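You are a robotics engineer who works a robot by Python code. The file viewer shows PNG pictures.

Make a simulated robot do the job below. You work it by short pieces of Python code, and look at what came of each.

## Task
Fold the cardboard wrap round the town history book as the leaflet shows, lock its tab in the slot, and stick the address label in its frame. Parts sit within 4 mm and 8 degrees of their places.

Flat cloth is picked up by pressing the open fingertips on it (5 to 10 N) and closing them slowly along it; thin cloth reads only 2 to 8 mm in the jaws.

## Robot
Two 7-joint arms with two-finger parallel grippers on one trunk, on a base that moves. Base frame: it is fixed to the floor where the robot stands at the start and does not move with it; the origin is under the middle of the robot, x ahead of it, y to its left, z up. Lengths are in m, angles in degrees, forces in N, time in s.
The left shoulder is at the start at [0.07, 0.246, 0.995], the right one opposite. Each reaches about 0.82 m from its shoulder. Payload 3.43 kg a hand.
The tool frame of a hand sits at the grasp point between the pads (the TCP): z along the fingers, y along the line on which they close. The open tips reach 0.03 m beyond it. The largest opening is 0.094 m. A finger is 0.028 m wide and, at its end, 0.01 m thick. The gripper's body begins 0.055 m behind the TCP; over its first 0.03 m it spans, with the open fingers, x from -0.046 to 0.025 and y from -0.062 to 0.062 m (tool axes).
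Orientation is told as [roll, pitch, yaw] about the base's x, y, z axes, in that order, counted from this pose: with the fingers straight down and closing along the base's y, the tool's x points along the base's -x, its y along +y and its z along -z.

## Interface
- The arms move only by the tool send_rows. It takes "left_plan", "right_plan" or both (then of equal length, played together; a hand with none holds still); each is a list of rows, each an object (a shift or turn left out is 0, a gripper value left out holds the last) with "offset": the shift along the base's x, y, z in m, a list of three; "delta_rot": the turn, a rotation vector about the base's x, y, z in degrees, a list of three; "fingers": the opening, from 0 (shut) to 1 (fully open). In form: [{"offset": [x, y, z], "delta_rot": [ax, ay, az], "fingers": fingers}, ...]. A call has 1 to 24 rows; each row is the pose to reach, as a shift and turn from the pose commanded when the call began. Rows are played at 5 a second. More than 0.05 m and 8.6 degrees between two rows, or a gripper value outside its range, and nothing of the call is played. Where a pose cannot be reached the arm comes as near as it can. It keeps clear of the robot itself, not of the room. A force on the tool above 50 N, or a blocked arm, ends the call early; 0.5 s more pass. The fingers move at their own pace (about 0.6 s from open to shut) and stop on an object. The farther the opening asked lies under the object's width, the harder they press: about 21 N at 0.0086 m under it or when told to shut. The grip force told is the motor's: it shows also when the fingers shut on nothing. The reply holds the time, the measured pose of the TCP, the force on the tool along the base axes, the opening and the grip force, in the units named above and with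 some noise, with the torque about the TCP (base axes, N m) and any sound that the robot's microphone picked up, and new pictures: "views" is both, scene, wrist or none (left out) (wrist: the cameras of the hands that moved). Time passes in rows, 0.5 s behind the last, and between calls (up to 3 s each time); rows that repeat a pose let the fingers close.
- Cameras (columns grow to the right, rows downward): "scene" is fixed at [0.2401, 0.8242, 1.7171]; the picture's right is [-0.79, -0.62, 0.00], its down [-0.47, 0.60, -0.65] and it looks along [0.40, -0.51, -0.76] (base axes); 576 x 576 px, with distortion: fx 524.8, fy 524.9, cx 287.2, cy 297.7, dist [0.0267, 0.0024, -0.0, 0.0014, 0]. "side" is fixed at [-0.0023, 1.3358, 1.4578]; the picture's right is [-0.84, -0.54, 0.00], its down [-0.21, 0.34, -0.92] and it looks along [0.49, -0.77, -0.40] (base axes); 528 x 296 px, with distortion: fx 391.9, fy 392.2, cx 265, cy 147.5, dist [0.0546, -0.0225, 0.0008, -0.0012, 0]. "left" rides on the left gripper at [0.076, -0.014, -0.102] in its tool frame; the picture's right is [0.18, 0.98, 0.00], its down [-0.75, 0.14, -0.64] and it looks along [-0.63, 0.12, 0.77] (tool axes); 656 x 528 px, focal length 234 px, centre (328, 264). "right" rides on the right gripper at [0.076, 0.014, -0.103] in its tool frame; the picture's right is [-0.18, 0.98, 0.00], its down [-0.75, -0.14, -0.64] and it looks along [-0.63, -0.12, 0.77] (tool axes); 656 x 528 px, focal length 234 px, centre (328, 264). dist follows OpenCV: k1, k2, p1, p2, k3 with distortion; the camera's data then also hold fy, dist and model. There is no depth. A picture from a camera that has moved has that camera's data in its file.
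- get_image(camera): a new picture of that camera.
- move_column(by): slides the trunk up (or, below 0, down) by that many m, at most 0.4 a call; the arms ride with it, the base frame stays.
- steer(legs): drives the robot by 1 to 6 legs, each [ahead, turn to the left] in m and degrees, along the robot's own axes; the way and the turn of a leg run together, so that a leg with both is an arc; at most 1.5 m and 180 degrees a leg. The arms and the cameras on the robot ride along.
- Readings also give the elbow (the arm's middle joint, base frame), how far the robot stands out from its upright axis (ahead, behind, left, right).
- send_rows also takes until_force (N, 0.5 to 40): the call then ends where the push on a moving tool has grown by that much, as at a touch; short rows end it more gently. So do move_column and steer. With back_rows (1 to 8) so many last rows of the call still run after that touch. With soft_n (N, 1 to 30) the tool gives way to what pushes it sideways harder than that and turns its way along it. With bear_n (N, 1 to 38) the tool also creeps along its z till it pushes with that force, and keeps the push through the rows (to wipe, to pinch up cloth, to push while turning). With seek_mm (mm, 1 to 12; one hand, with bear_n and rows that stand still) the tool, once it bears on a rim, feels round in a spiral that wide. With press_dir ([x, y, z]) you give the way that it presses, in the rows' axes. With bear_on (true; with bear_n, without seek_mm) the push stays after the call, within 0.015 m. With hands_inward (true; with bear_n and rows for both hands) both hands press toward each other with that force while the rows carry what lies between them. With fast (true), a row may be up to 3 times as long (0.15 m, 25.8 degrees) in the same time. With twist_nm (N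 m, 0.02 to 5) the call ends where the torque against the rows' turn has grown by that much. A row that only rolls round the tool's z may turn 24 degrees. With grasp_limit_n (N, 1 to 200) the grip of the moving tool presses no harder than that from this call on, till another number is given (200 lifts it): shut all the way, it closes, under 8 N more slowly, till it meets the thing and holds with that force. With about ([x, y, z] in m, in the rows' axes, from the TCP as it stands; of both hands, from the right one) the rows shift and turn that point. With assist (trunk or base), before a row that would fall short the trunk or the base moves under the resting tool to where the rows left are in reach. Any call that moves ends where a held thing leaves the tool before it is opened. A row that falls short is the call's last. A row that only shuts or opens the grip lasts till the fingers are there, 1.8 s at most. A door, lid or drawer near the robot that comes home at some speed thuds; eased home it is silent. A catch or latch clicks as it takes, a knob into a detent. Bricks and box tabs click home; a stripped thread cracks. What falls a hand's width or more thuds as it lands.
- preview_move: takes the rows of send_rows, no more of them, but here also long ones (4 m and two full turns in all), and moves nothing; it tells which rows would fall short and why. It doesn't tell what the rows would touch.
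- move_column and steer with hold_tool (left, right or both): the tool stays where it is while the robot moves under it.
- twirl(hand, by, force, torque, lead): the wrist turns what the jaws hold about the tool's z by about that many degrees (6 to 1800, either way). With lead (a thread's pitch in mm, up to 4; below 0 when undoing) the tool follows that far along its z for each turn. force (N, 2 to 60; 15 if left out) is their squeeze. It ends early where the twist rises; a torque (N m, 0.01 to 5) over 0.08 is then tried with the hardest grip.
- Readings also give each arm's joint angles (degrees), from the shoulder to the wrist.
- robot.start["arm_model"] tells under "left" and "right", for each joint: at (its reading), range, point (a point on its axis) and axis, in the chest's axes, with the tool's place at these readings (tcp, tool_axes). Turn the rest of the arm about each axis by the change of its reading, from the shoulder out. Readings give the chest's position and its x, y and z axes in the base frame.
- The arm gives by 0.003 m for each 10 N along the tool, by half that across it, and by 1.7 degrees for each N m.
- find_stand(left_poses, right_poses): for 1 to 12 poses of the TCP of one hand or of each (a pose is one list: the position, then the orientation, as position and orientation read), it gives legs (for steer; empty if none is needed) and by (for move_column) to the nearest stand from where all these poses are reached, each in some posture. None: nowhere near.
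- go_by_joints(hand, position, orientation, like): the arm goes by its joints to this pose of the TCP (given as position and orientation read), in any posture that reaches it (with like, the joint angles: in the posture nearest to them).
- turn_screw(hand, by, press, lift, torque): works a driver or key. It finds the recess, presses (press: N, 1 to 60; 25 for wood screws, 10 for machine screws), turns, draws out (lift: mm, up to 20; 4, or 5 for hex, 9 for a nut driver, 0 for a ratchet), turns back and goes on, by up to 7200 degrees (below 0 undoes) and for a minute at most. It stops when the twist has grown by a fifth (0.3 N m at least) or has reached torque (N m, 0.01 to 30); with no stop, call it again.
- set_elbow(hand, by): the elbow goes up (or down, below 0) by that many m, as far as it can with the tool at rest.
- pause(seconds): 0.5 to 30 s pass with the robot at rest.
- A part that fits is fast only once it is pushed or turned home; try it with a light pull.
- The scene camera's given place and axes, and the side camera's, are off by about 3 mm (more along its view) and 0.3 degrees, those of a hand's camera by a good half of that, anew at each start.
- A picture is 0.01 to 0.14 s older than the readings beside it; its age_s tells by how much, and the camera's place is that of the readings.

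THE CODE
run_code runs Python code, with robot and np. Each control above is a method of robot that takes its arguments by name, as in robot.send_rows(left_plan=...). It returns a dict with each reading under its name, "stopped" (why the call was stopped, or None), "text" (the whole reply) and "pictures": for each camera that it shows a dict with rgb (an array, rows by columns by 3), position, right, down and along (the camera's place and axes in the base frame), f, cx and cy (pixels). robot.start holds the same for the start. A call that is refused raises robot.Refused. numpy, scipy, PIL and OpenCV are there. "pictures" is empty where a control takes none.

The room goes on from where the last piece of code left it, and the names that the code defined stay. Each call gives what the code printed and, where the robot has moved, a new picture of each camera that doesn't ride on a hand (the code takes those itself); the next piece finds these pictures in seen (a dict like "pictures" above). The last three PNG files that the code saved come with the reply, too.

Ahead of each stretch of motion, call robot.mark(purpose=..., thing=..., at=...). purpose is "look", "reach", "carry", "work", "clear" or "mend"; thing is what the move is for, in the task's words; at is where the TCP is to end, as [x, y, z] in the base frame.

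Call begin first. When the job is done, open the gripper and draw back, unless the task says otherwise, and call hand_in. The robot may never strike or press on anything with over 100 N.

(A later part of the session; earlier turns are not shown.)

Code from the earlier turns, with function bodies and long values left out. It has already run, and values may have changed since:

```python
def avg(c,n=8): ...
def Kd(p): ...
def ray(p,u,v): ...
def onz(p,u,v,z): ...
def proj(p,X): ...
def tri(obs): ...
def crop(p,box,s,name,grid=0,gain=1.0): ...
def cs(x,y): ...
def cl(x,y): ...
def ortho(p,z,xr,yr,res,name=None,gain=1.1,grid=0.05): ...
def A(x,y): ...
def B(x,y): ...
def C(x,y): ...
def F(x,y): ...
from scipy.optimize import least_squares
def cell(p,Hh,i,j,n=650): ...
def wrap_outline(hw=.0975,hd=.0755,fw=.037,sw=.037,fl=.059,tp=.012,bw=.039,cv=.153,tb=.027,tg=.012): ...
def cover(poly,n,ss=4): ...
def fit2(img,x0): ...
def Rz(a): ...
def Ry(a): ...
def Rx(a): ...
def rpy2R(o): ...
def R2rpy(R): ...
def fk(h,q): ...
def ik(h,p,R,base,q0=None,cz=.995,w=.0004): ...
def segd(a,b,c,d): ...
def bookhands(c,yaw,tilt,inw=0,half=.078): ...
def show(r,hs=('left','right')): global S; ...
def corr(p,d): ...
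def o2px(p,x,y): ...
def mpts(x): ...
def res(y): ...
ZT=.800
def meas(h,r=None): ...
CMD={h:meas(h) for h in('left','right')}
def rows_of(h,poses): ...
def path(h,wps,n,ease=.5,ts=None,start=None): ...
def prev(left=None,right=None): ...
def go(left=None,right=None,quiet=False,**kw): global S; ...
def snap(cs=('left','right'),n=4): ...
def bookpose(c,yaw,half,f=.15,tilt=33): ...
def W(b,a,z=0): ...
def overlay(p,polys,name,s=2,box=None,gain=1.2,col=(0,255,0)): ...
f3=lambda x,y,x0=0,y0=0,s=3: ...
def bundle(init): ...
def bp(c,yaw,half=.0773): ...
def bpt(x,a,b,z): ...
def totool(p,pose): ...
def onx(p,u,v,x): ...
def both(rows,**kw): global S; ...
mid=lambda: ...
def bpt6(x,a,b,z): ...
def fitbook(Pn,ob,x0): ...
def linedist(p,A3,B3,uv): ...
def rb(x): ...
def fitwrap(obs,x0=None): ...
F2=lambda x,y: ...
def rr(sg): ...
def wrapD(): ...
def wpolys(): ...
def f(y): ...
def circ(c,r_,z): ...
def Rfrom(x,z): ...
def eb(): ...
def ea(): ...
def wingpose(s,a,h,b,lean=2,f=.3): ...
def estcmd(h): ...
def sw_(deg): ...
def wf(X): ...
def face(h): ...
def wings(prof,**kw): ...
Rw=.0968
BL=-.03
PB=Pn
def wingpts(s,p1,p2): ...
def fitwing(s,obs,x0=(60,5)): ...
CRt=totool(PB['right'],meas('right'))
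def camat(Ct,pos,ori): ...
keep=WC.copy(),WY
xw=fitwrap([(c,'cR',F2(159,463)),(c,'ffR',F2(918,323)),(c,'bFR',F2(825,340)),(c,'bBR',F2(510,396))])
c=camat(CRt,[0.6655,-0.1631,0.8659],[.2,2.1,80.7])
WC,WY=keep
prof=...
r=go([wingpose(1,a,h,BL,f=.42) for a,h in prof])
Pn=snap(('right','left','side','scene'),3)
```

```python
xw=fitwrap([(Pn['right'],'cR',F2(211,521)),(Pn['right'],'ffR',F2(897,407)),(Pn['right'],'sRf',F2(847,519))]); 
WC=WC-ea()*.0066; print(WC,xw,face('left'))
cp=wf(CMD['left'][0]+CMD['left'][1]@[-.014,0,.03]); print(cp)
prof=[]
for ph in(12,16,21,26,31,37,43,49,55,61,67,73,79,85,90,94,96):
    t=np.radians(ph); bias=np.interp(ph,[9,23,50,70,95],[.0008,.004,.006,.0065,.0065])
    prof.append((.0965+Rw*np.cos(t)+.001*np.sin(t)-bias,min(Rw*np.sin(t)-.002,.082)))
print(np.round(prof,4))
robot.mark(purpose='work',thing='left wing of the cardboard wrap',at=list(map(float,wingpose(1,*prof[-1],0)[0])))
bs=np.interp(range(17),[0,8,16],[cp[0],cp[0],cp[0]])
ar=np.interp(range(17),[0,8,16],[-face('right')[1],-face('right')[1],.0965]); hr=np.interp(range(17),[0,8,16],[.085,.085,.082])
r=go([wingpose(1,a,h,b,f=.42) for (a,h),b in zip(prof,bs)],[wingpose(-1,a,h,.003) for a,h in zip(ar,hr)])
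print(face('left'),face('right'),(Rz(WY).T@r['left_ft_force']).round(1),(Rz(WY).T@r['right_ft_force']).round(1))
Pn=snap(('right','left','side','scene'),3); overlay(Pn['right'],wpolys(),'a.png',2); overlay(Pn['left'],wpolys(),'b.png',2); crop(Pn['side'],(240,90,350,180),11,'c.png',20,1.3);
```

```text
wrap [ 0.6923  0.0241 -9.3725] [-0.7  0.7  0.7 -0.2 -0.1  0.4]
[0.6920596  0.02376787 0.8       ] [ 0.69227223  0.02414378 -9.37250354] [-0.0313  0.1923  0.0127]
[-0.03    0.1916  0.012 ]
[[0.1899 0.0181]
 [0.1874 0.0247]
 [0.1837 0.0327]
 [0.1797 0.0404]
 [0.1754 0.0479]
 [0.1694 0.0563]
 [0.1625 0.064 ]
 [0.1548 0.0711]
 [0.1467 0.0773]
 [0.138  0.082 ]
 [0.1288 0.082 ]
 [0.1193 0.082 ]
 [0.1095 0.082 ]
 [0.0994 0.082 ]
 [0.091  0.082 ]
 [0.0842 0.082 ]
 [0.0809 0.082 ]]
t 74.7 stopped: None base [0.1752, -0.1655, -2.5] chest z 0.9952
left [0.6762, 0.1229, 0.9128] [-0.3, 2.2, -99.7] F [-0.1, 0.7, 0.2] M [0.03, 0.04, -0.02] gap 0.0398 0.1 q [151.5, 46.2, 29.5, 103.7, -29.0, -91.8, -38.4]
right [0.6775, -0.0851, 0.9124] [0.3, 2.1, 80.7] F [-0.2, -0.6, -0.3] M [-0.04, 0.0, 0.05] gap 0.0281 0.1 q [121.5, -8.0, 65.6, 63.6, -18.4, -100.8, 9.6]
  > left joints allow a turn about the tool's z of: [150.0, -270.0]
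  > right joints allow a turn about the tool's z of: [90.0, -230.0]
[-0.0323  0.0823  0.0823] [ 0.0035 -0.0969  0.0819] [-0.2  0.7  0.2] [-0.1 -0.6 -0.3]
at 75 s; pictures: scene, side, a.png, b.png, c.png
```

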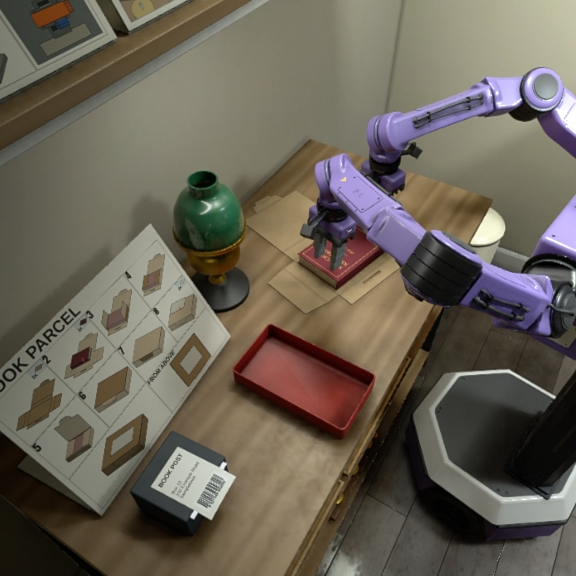

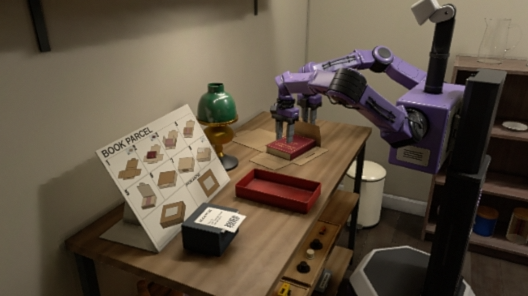

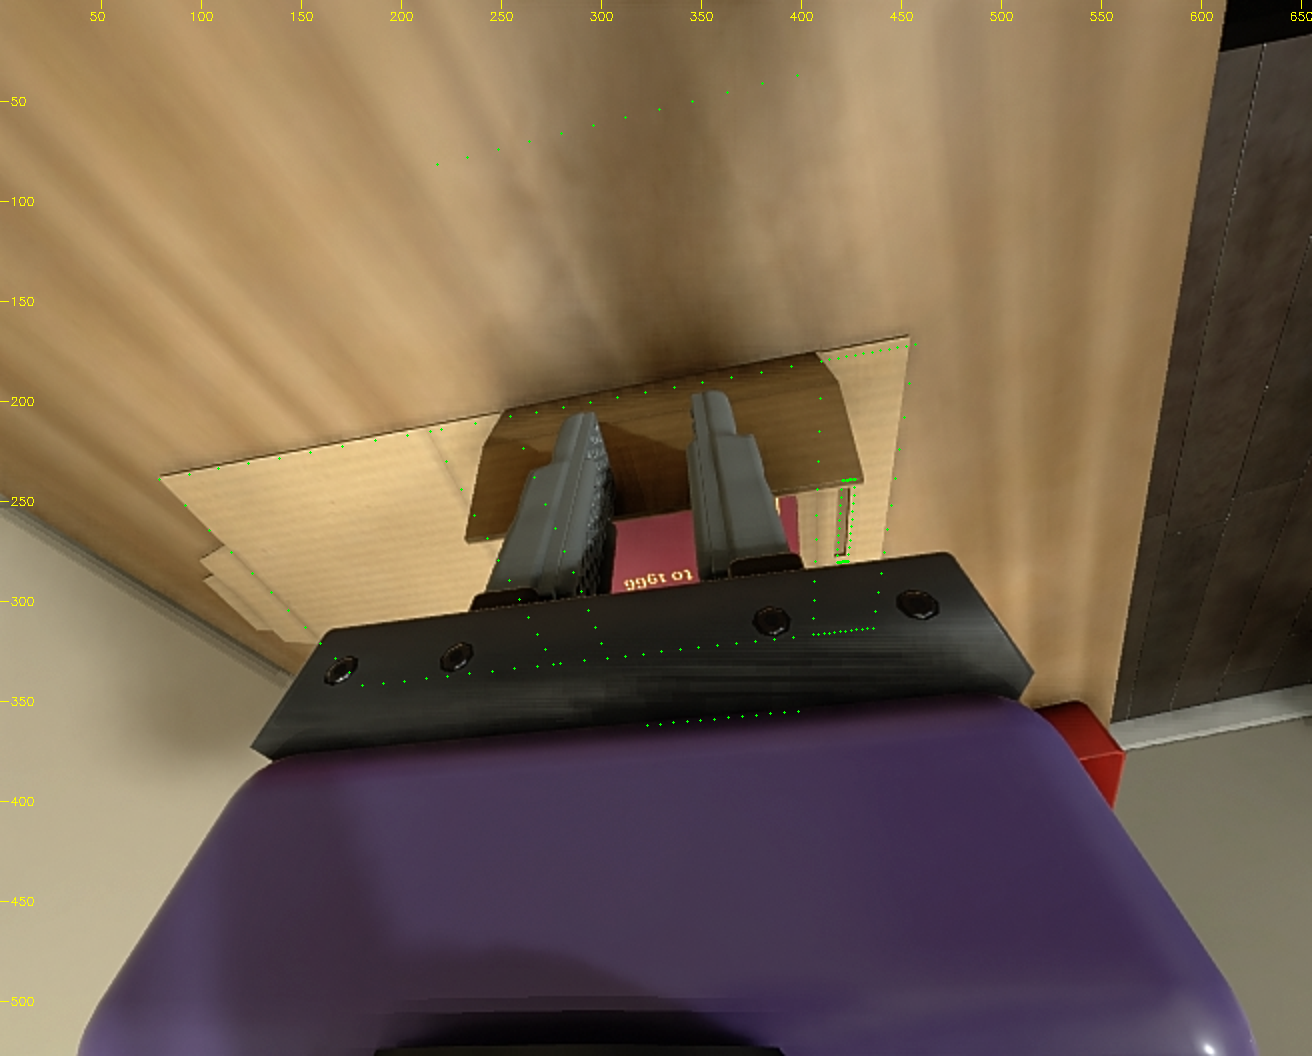

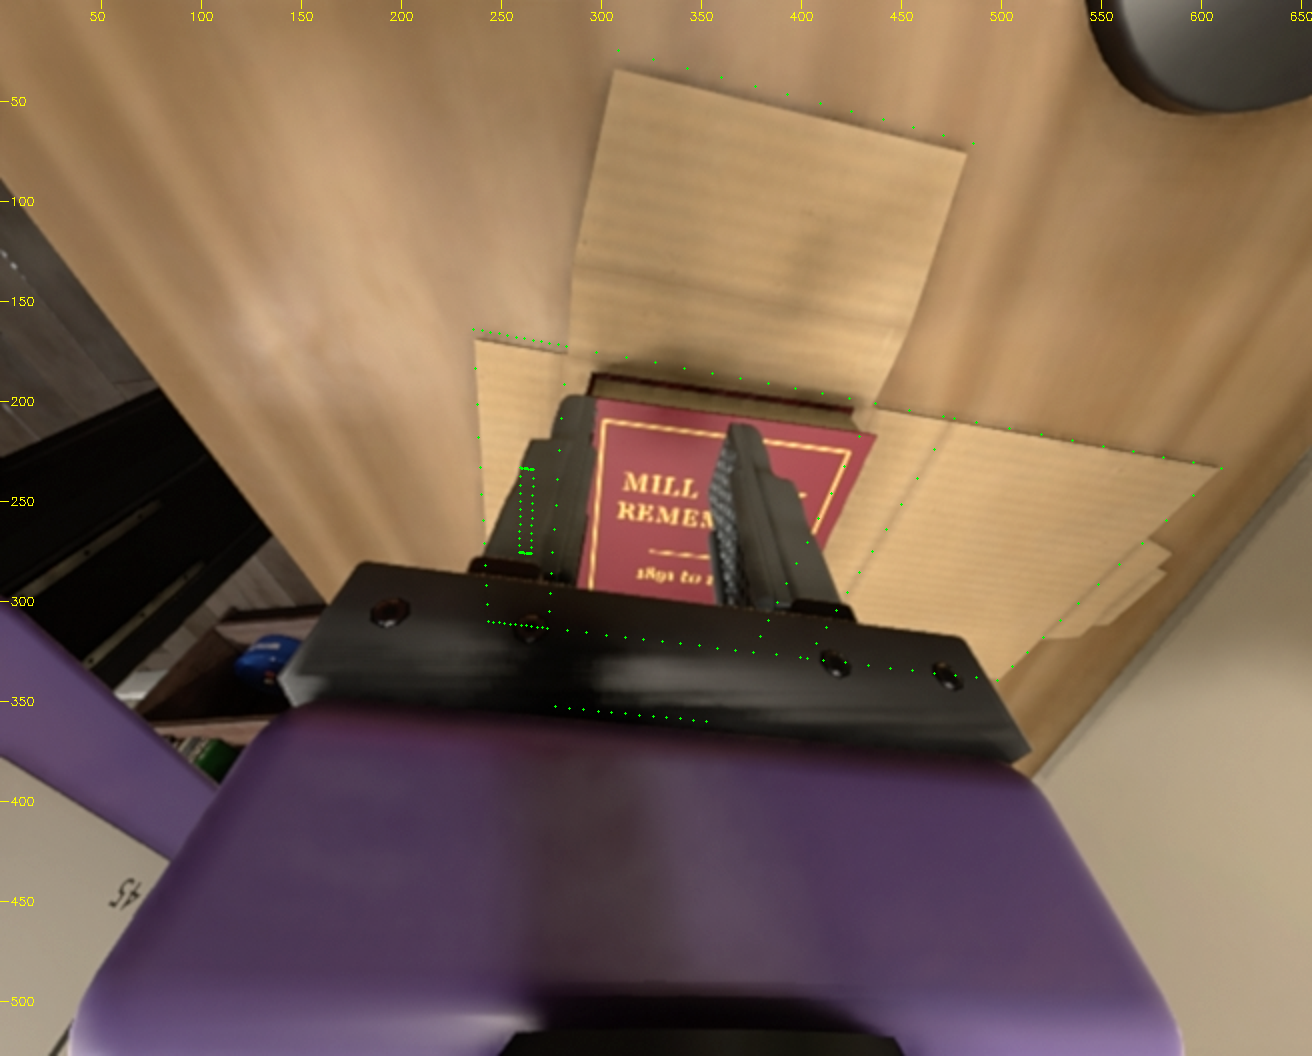

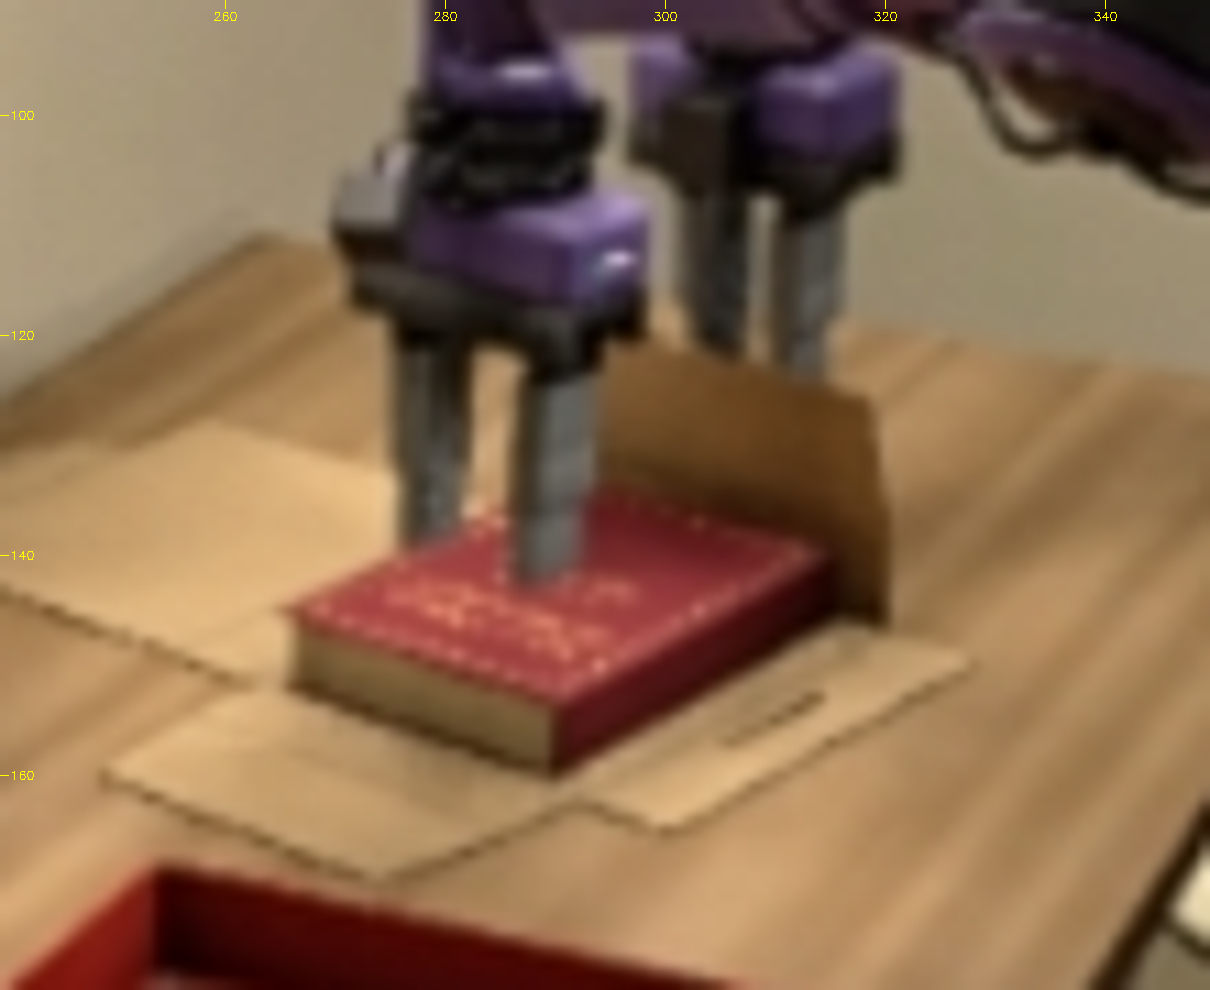

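```python
PC=Pn
xw=fitwrap([(PC['right'],'cR',F2(161,476)),(PC['right'],'ffR',F2(909,337)),(PC['left'],'ffL',F2(475,341)),(PC['left'],'bFL',F2(567,355)),(PC['left'],'bBL',F2(877,408)),(PC['left'],'cL',F2(1218,469))])
WC=np.array([xw[0],xw[1],ZT]); WY=xw[2]
fitwing(1,[(PC['left'],'tf',F2(615,71)),(PC['left'],'tb',F2(966,153)),(PC['side'],'tb',f3(103,772,240,90,11)),(PC['side'],'tf',f3(376,877,240,90,11))],(3,1))
fitwing(-1,[(PC['right'],'kf',F2(838,380)),(PC['right'],'tf',F2(862,481)),(PC['right'],'tb',F2(466,541)),(PC['right'],'kb',F2(484,445))],(88,9))
for z in(.8018,.804,.806,.808):
    a=wf(onz(PC['left'],*F2(615,71),z)); b=wf(onz(PC['left'],*F2(966,153),z)); print(z,a,b,b[0]-a[0])
print('book',wf(onz(PC['left'],*F2(592,373),.8035)),wf(onz(PC['left'],*F2(854,408),.8035)),wf(onz(PC['left'],*F2(877,435),.8313)))
crop(PC['scene'],(260,230,360,320),12,'a.png',10,1.3);
```

```text
wrap [ 0.6929  0.0206 -9.08  ] [-3.1  1.1  0.9 -0.6 -0.2 -1.4 -0.2 -0.3 -1.8  0.   1.4 -0. ]
wing 1 [-10.5  18.4] [-0.1 -1.   0.7  1.3  1.6  1.4  1.8  1.7]
wing -1 [88.   8.1] [ 1.6  0.2  1.9  0.1 -1.5  1.2 -1.9  0.3]
0.8018 [-0.0637  0.1917  0.0018] [0.0632 0.1927 0.0018] 0.1269
0.804 [-0.0635  0.1915  0.004 ] [0.0621 0.1925 0.004 ] 0.1256
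0.806 [-0.0634  0.1913  0.006 ] [0.0611 0.1923 0.006 ] 0.1245
0.808 [-0.0632  0.1911  0.008 ] [0.06   0.1921 0.008 ] 0.1232
book [-0.0619  0.0906  0.0035] [0.0639 0.0954 0.0035] [0.0647 0.0951 0.0313]
at 75 s; pictures: a.png
```

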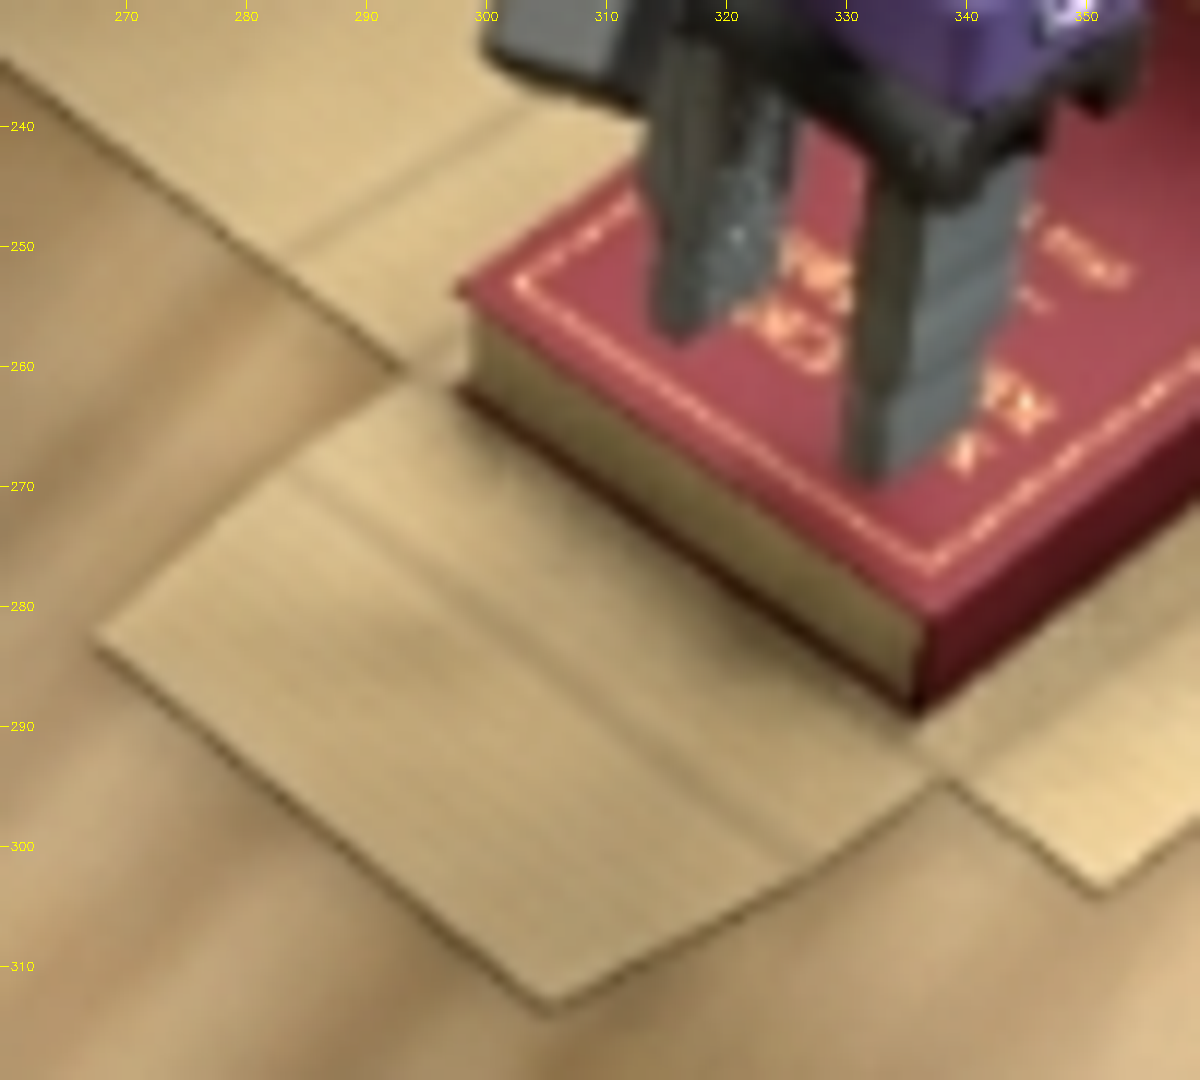

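```python
BL=-.02
robot.mark(purpose='mend',thing='left wing of the cardboard wrap',at=list(map(float,wingpose(1,.178,.02,BL)[0])))
prof=[(.105,.078),(.140,.062),(.172,.043),(.193,.024),(.199,.010),(.1995,.002),(.1985,-.002),(.196,-.003),(.1935,-.003),(.1915,-.003),(.190,-.001),(.1885,.003),(.187,.007),(.186,.010),
      (.190,.004),(.190,-.002),(.187,-.002),(.1845,-.001),(.183,.004),(.1812,.010),(.179,.017)]
r=go([wingpose(1,a,h,b,f=.3) for (a,h),b in zip(prof,[-.028,-.024]+[BL]*19)]); print(face('left'),(Rz(WY).T@r['left_ft_force']).round(1))
Pn=snap(('right','left','side','scene'),3); overlay(Pn['right'],wpolys(),'a.png',2); overlay(Pn['left'],wpolys(),'b.png',5,(210,160,460,320),1.3); crop(Pn['side'],(240,90,350,180),11,'c.png',20,1.3);
```

```text
t 79.3 stopped: None base [0.1752, -0.1655, -2.5] chest z 0.9948
left [0.7013, 0.2147, 0.8475] [-0.2, 2.4, -99.1] F [0.6, 1.7, -0.4] M [0.07, -0.04, 0.03] gap 0.0279 0.1 q [144.0, 54.9, 25.5, 95.9, -39.5, -87.8, -50.2]
  > left joints allow a turn about the tool's z of: [130.0, -290.0]
[-0.0224  0.1803  0.0169] [ 0.3  1.8 -0.4]
at 79 s; pictures: scene, side, a.png, b.png, c.png
```

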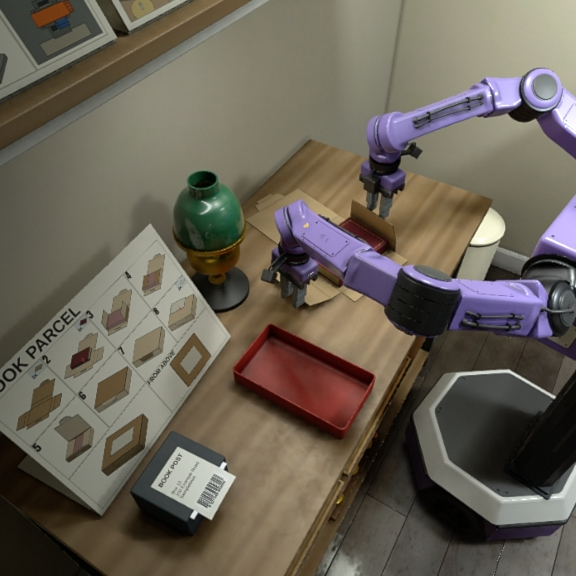

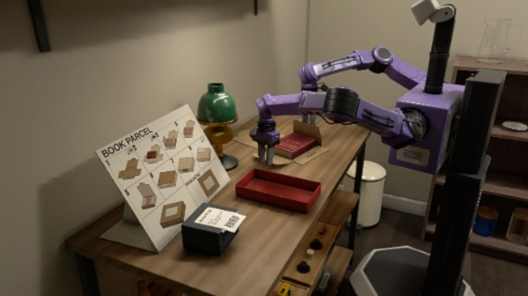

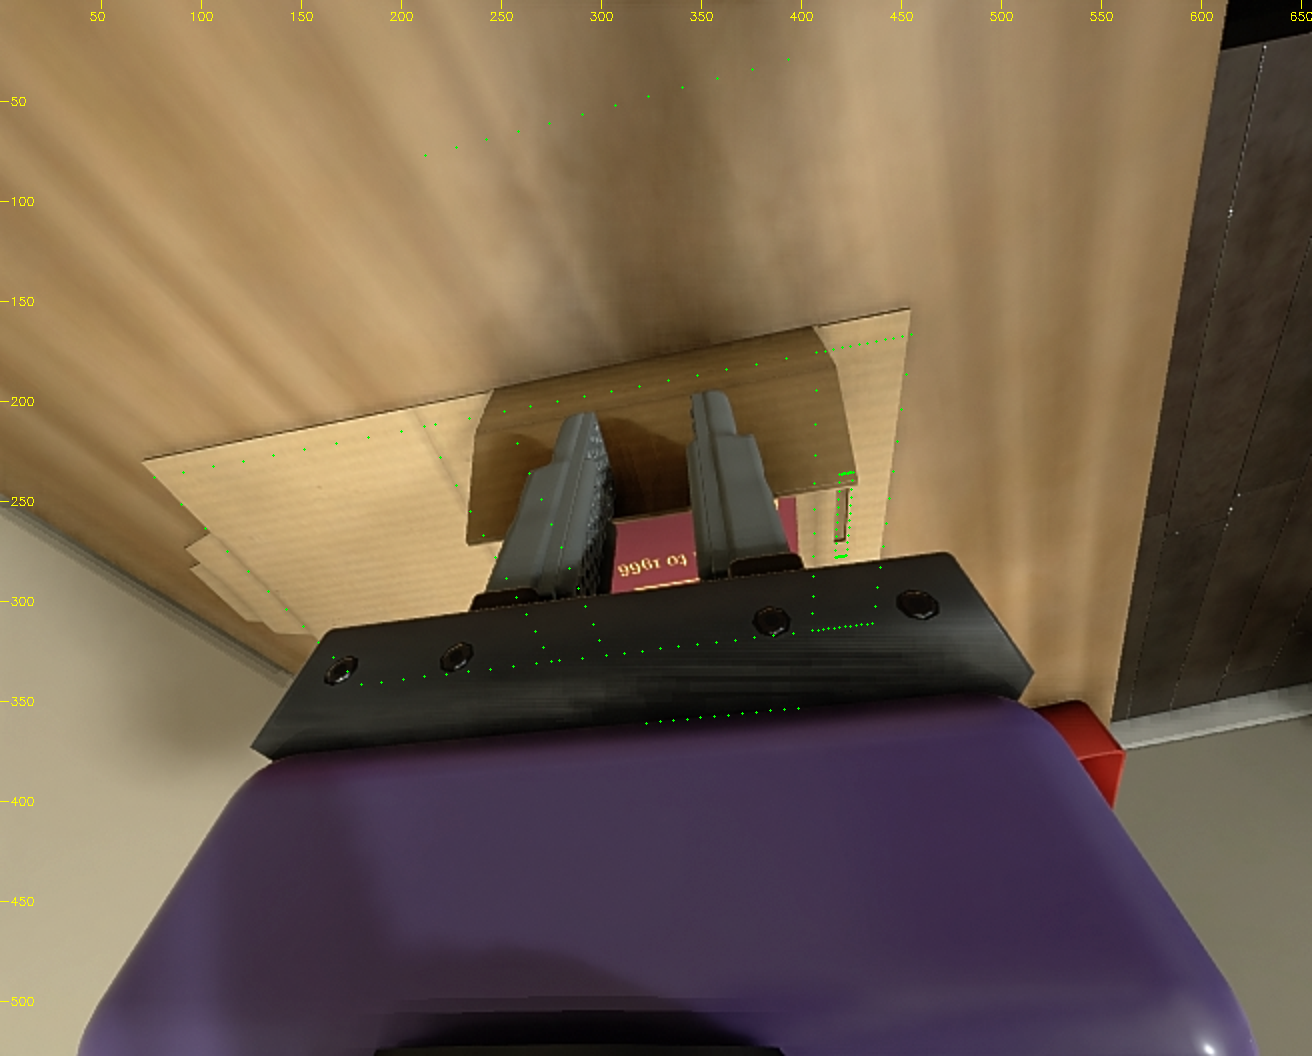

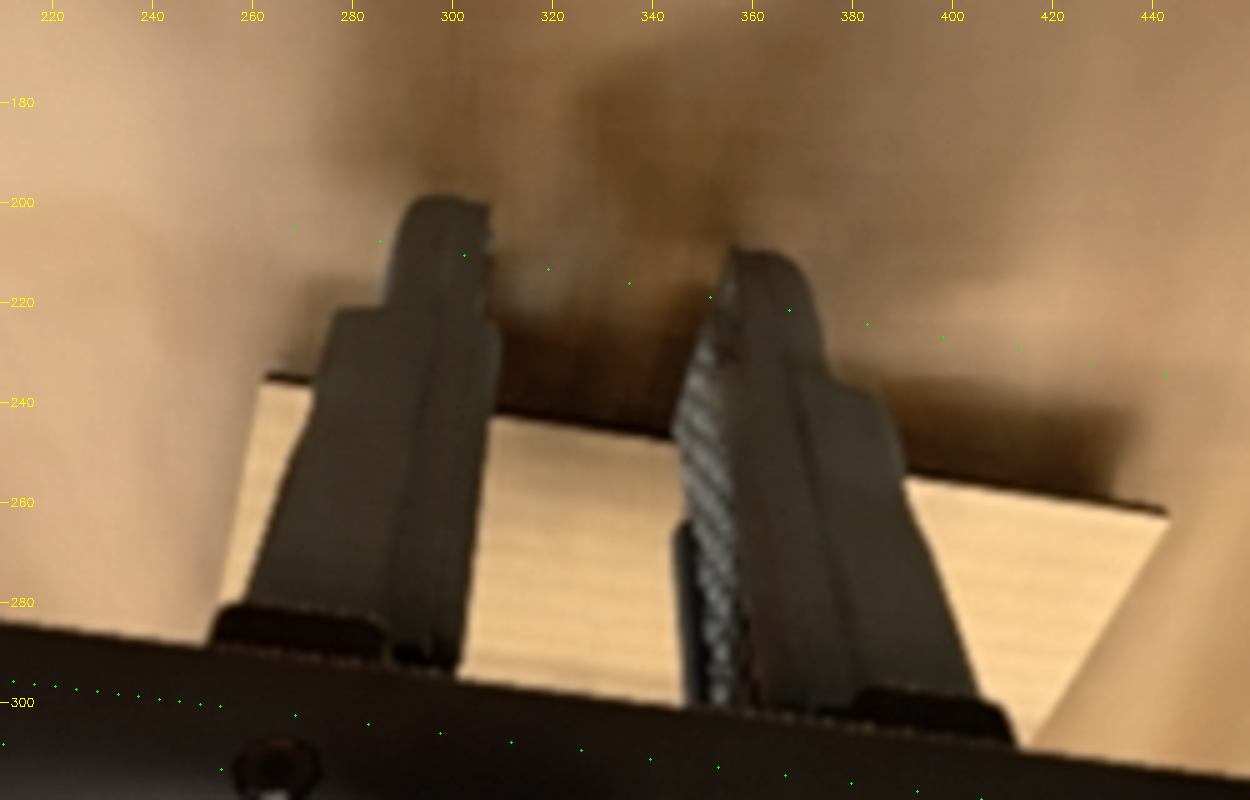

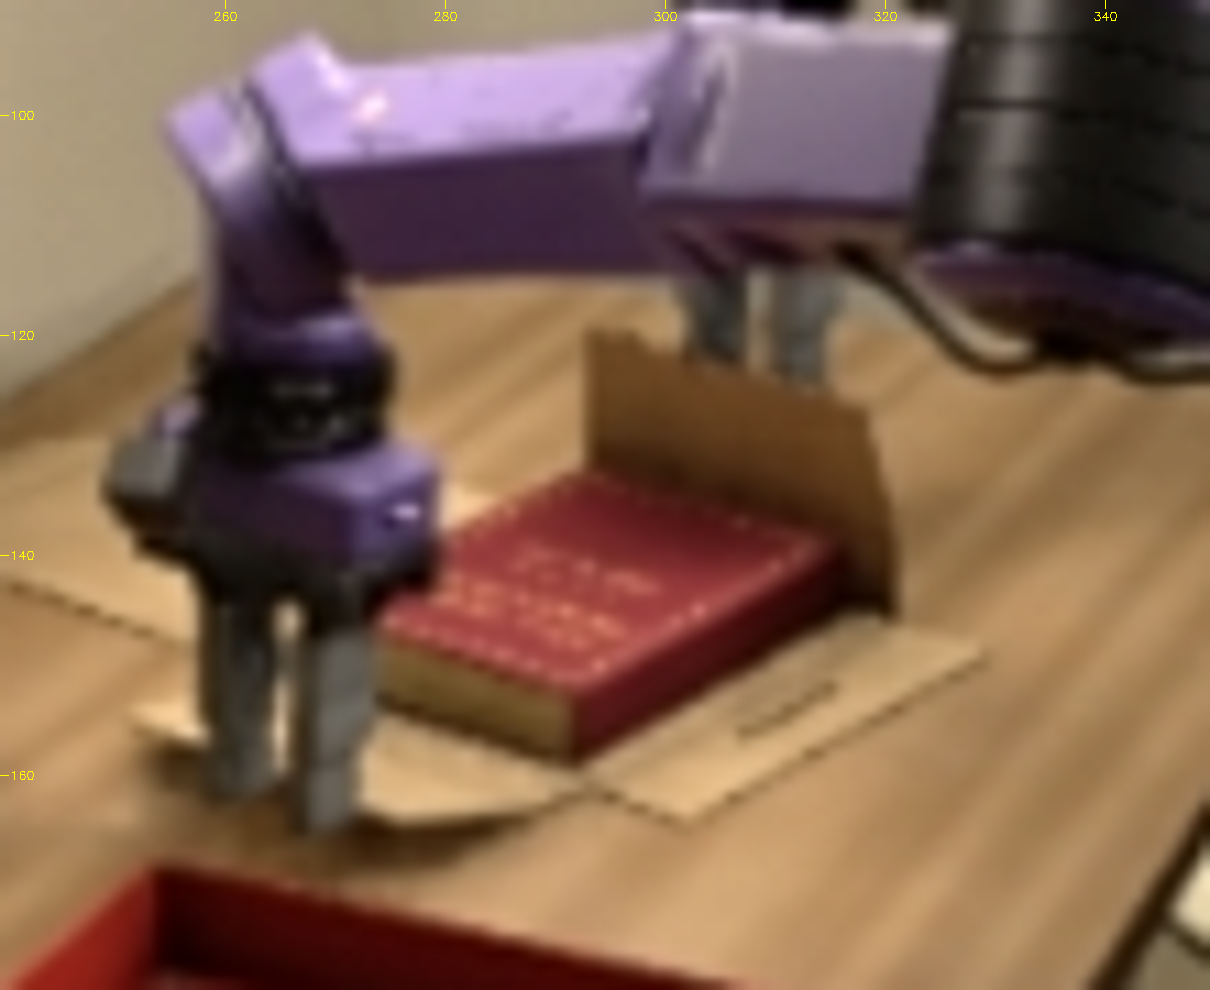

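```python
PD=Pn
xw=fitwrap([(PD['right'],'cR',F2(143,461)),(PD['right'],'ffR',F2(910,310)),(PD['right'],'bFR',F2(813,327)),(PD['right'],'bBR',F2(493,390))])
print(xw)
CLt=totool(PD['left'],meas('left'))
for uv in((262,383),(1170,521),(672,441),(495,416)): print(onx(CLt,*f3(*uv,210,160,5),-.014).round(4))
for z in(.816,.819,.822,.825):
    a=wf(onz(PD['left'],*f3(262,383,210,160,5),z)); b=wf(onz(PD['left'],*f3(1170,521,210,160,5),z)); print(z,a,b,b[0]-a[0])
print(proj(CLt,[[-.014,.014,.03],[.014,.014,.03],[.014,-.014,.03]]))
crop(PD['left'],(290,195,380,265),13,'a.png',10,2.0);
```

```text
wrap [ 0.6917  0.0104 -8.7486] [-2.2  1.3  1.  -0.8  0.6  0.5  0.2  1.2]
[ 0.69172176  0.01035952 -8.7486292 ]
[-0.014  -0.0413  0.0258]
[-0.014   0.0856  0.0259]
[-0.014   0.013   0.0268]
[-0.014  -0.0111  0.0264]
0.816 [-0.0648  0.1767  0.016 ] [0.0668 0.177  0.016 ] 0.1316
0.819 [-0.0642  0.1787  0.019 ] [0.0645 0.179  0.019 ] 0.12869999999999998
0.822 [-0.0635  0.1806  0.022 ] [0.0622 0.1809 0.022 ] 0.1257
0.825 [-0.0629  0.1825  0.025 ] [0.0599 0.1828 0.025 ] 0.12279999999999999
[[345.00605194 245.17246534]
 [355.57572161 208.38424958]
 [310.15462714 200.45424232]]
at 79 s; pictures: a.png
```

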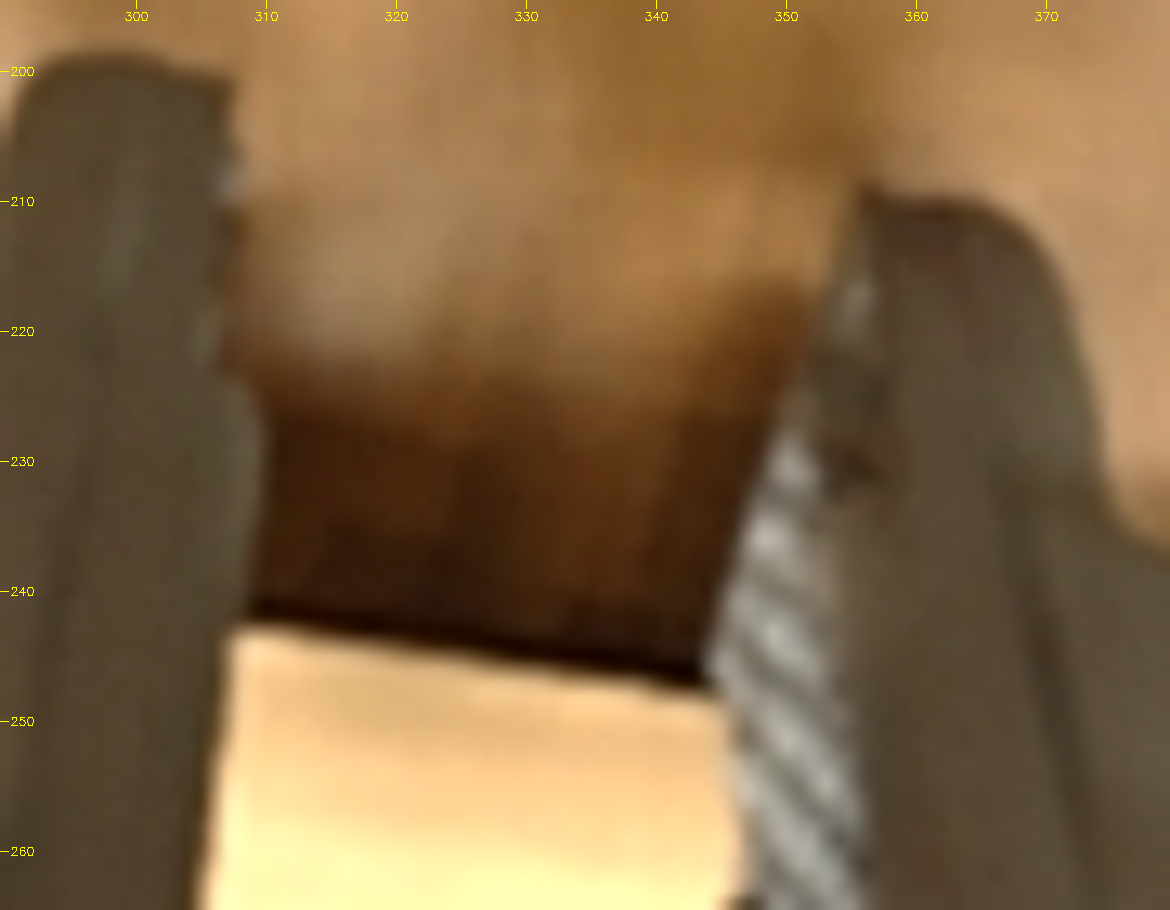

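```python
WC=np.array([xw[0],xw[1],ZT]); WY=xw[2]
PIV=np.array([-.014,.014,.03])
cp=wf(CMD['left'][0]+CMD['left'][1]@PIV); print(cp,face('right'))
def lp(a,h,roll,yaw,b=None):
    R=Rz(WY)@Rz(yaw)@Ry(-roll)@Rz(-WY)@wingpose(1,0,0,0)[1]
    return (W(cp[0] if b is None else b,a,h)-R@PIV,R,.3)
def arc(h): return .0965+np.sqrt(Rw**2-(h+.001)**2)
off=cp[1]-arc(cp[2]); print(off)
seq=[(.018,.0005,1,-2),(.019,.001,5,-2.5),(.020,.0015,9.5,-2.5),(.021,.002,13,-2),(.022,.0025,14,-.5),(.025,.003,14,.5),(.031,.004,14,.5),(.038,.005,14,.5),(.045,.006,14,.5),(.052,.007,14,.5),(.058,.008,14,.5),(.064,.009,14,.5)]
Lr=[lp(arc(h)+off-bias,h,ro,ya) for h,bias,ro,ya in seq]
a0=-face('right')[1]
Rr=[wingpose(-1,a,.082,.003) for a in np.linspace(a0,.108,len(Lr)+1)[1:]]
robot.mark(purpose='work',thing='left wing of the cardboard wrap',at=list(map(float,Lr[-1][0])))
r=go(Lr,Rr); print(face('left'),(Rz(WY).T@r['left_ft_force']).round(1))
Pn=snap(('right','left','side','scene'),3); overlay(Pn['right'],wpolys(),'a.png',2); overlay(Pn['left'],wpolys(),'b.png',4,(180,140,480,320),1.5); crop(Pn['side'],(240,90,350,180),11,'c.png',20,1.3);
```

```text
[-0.0054  0.1893  0.017 ] [ 0.0004 -0.0832  0.082 ]
-0.002311723777881358
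t 82.4 stopped: None base [0.1752, -0.1655, -2.5] chest z 0.994
left [0.689, 0.1823, 0.8896] [13.8, 2.1, -98.0] F [0.2, -0.3, 0.7] M [0.01, -0.02, -0.01] gap 0.0279 0.1 q [158.0, 63.1, 23.7, 110.2, -51.0, -82.2, -41.3]
right [0.6757, -0.1115, 0.9121] [0.2, 2.2, 81.1] F [0.0, -0.1, -0.3] M [-0.01, -0.01, 0.0] gap 0.0282 0.1 q [122.2, -2.9, 65.8, 69.3, -20.3, -99.6, 8.9]
  > left joints allow a turn about the tool's z of: [140.0, -300.0]
  > right joints allow a turn about the tool's z of: [120.0, -230.0]
[-0.0215  0.1567  0.06  ] [ 0.2 -0.3  0.7]
at 82 s; pictures: scene, side, a.png, b.png, c.png
```

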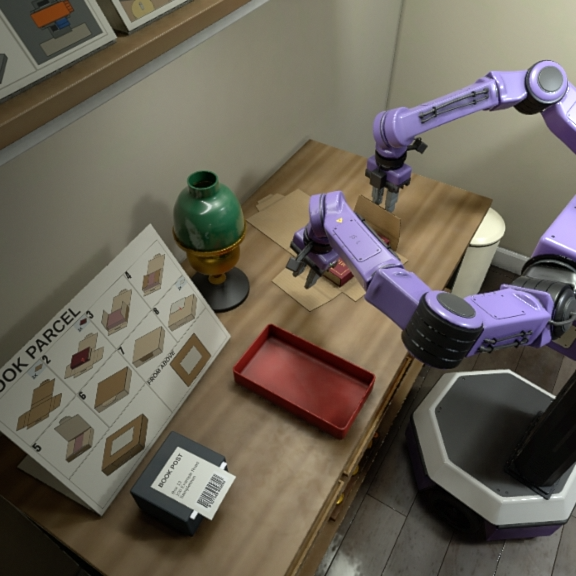

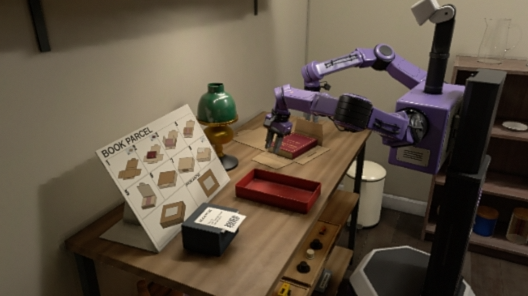

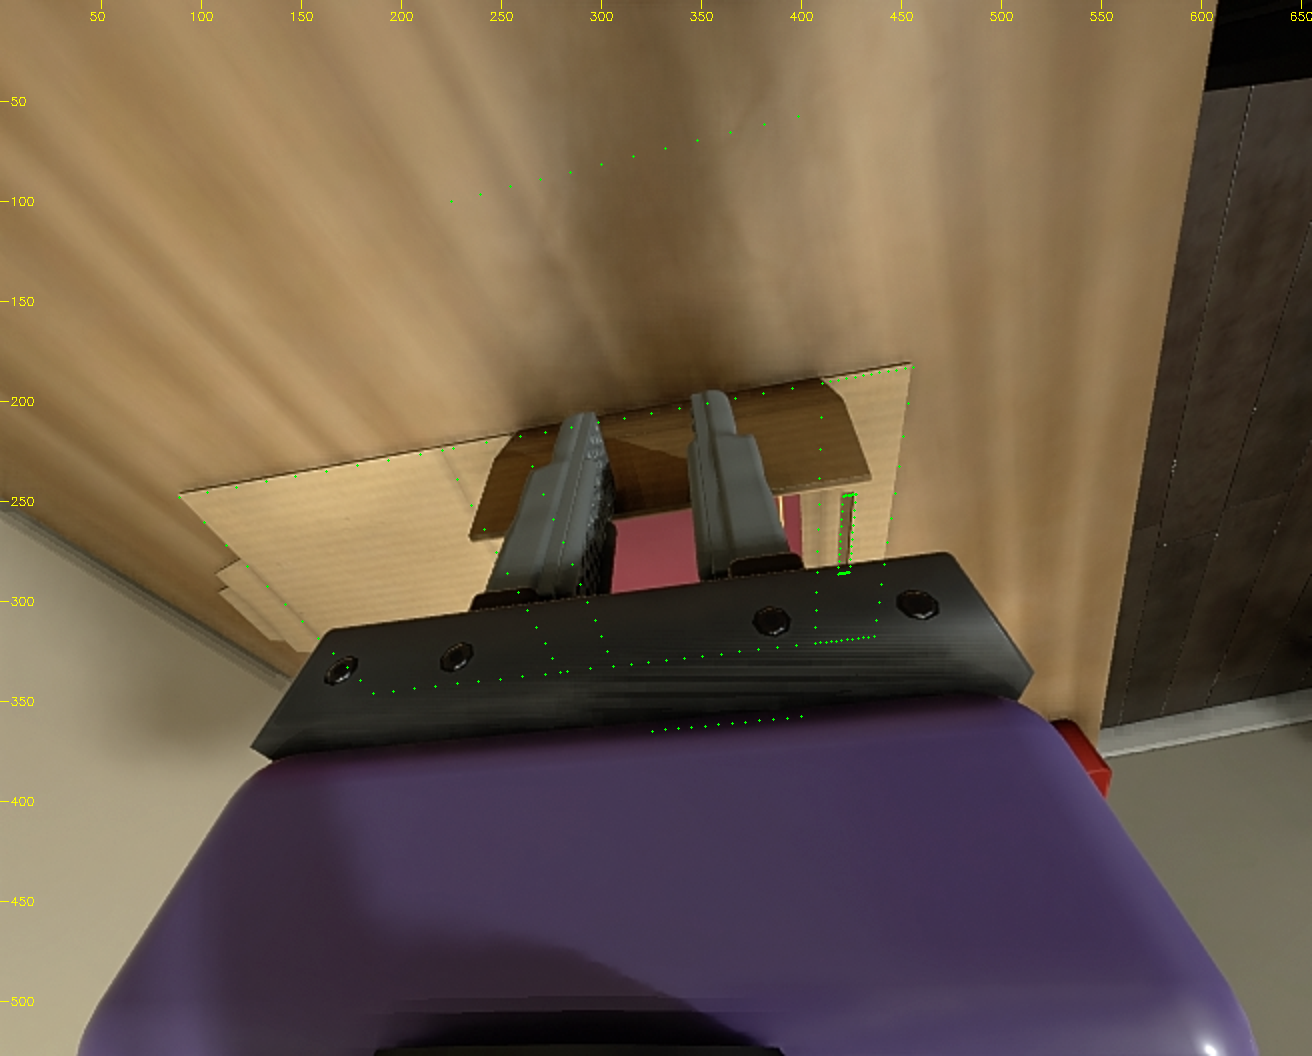

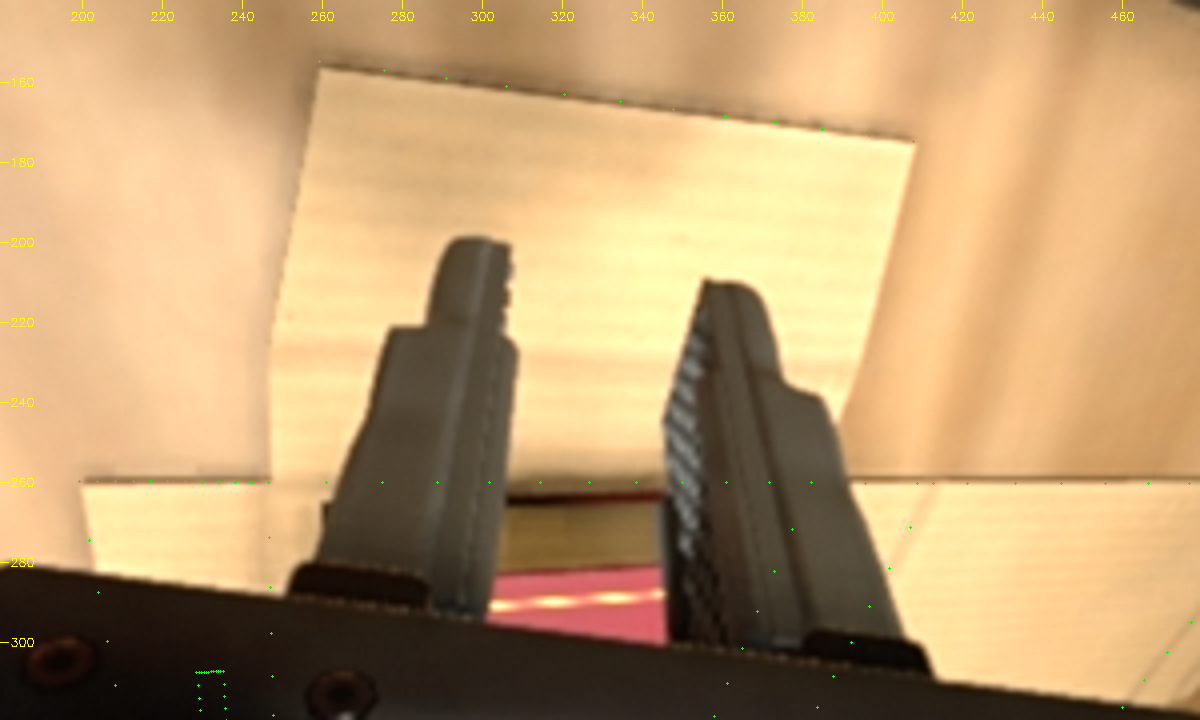

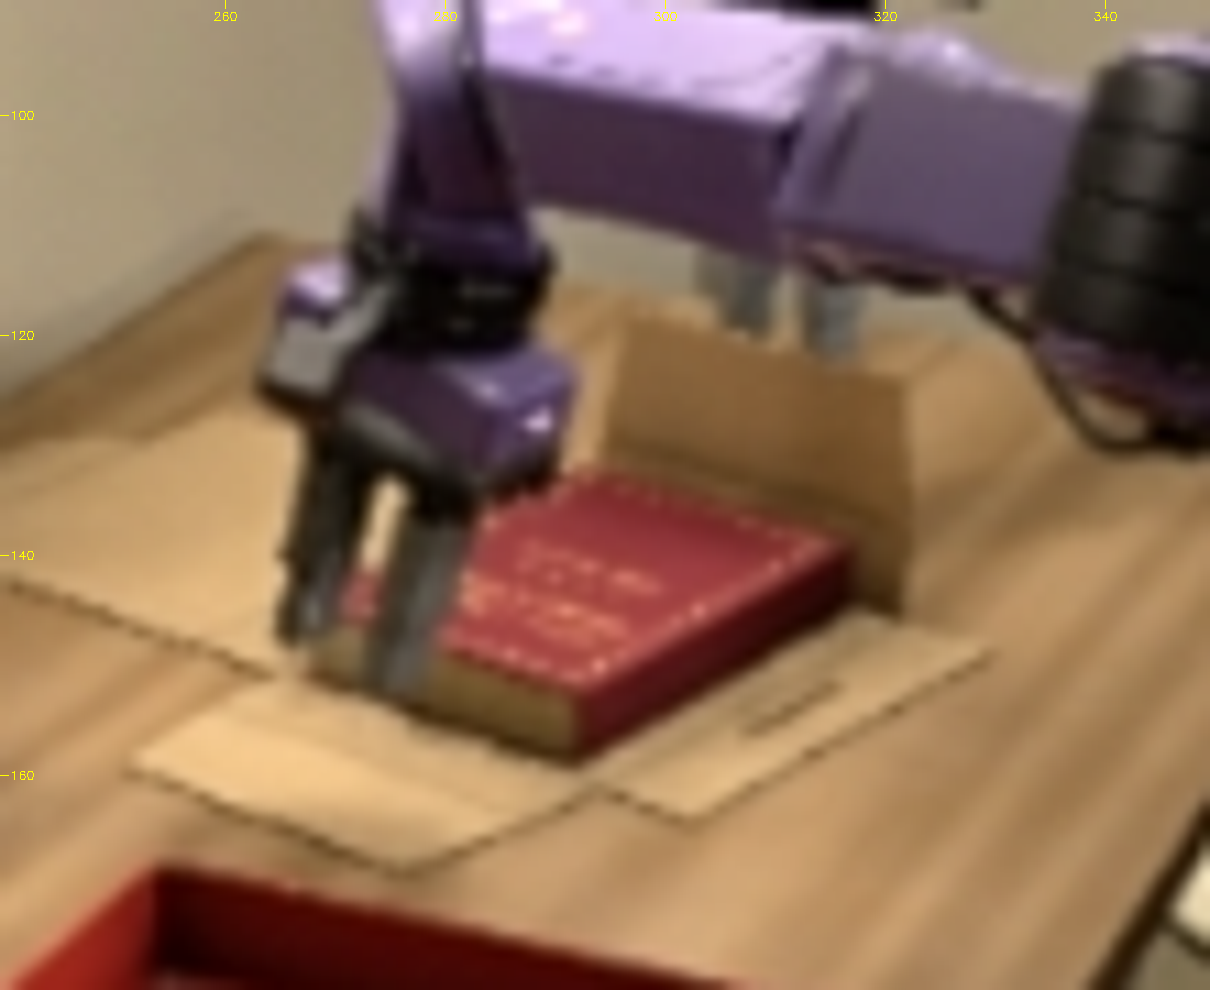

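```python
xw=fitwrap([(Pn['right'],'cR',F2(180,493)),(Pn['right'],'ffR',F2(912,364)),(Pn['left'],'wLf',f3(320,68,180,140,4)),(Pn['left'],'wLb',f3(916,142,180,140,4)),(Pn['left'],'ffL',f3(83,484,180,140,4)),(Pn['left'],'bFL',f3(271,484,180,140,4))])
WC=np.array([xw[0],xw[1],ZT]); WY=xw[2]
BL=-.012
st=(CMD['left'][0],CMD['left'][1])
Lr=path('left',[wingpose(1,.194,.03,BL),wingpose(1,.1995,.003,BL)],6,ease=.3)+[wingpose(1,a,h,BL) for a,h in((.199,-.002),(.1965,-.003),(.1935,-.003),(.191,-.003),(.189,-.003))]
for h in(-.0005,.004,.010,.017,.024,.031,.038,.045,.052,.059,.066,.072):
    bias=np.interp(h,[-.001,.004,.03,.075],[.0052,.0065,.011,.014]); Lr.append(wingpose(1,arc(max(h,0))+.001*h/.097-bias,h,BL))
Rr=[wingpose(-1,a,h,.003) for a,h in((.108,.072),(.107,.058),(.105,.043),(.103,.030),(.101,.023),(.099,.021),(.098,.021))]; Rr+=[Rr[-1]]*(len(Lr)-len(Rr))
robot.mark(purpose='mend',thing='left wing of the cardboard wrap',at=list(map(float,Lr[-1][0])))
r=go(Lr,Rr); print(face('left'),face('right'),(Rz(WY).T@r['left_ft_force']).round(1),(Rz(WY).T@r['right_ft_force']).round(1))
Pn=snap(('right','left','side','scene'),3); overlay(Pn['right'],wpolys(),'a.png',2); overlay(Pn['left'],wpolys(),'b.png',4,(180,140,480,320),1.2); crop(Pn['side'],(240,90,350,180),11,'c.png',20,1.3);
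```

```text
wrap [ 0.6919  0.0095 -8.778 ] [-1.4  1.2  0.3  0.5  0.3 -0.5 -0.6  0.8 -0.4 -0.  -0.4  0. ]
t 87.4 stopped: None base [0.1752, -0.1655, -2.6] chest z 0.9946
left [0.702, 0.1702, 0.9025] [0.0, 2.4, -98.9] F [1.8, 2.1, 0.6] M [0.08, -0.04, 0.04] gap 0.0281 1.5 q [148.3, 48.9, 28.0, 96.4, -31.0, -93.0, -44.6]
right [0.6779, -0.1014, 0.8514] [0.2, 2.3, 81.2] F [-1.2, -3.5, 1.0] M [-0.15, 0.01, 0.06] gap 0.0281 0.0 q [116.4, -4.6, 63.6, 70.3, -27.4, -92.5, 8.0]
  > left joints allow a turn about the tool's z of: [140.0, -280.0]
  > right joints allow a turn about the tool's z of: [120.0, -220.0]
[-0.0146  0.1476  0.0719] [ 0.0029 -0.099   0.0209] [1.5 2.4 0.6] [-0.7 -3.6  1. ]
at 87 s; pictures: scene, side, a.png, b.png, c.png
```

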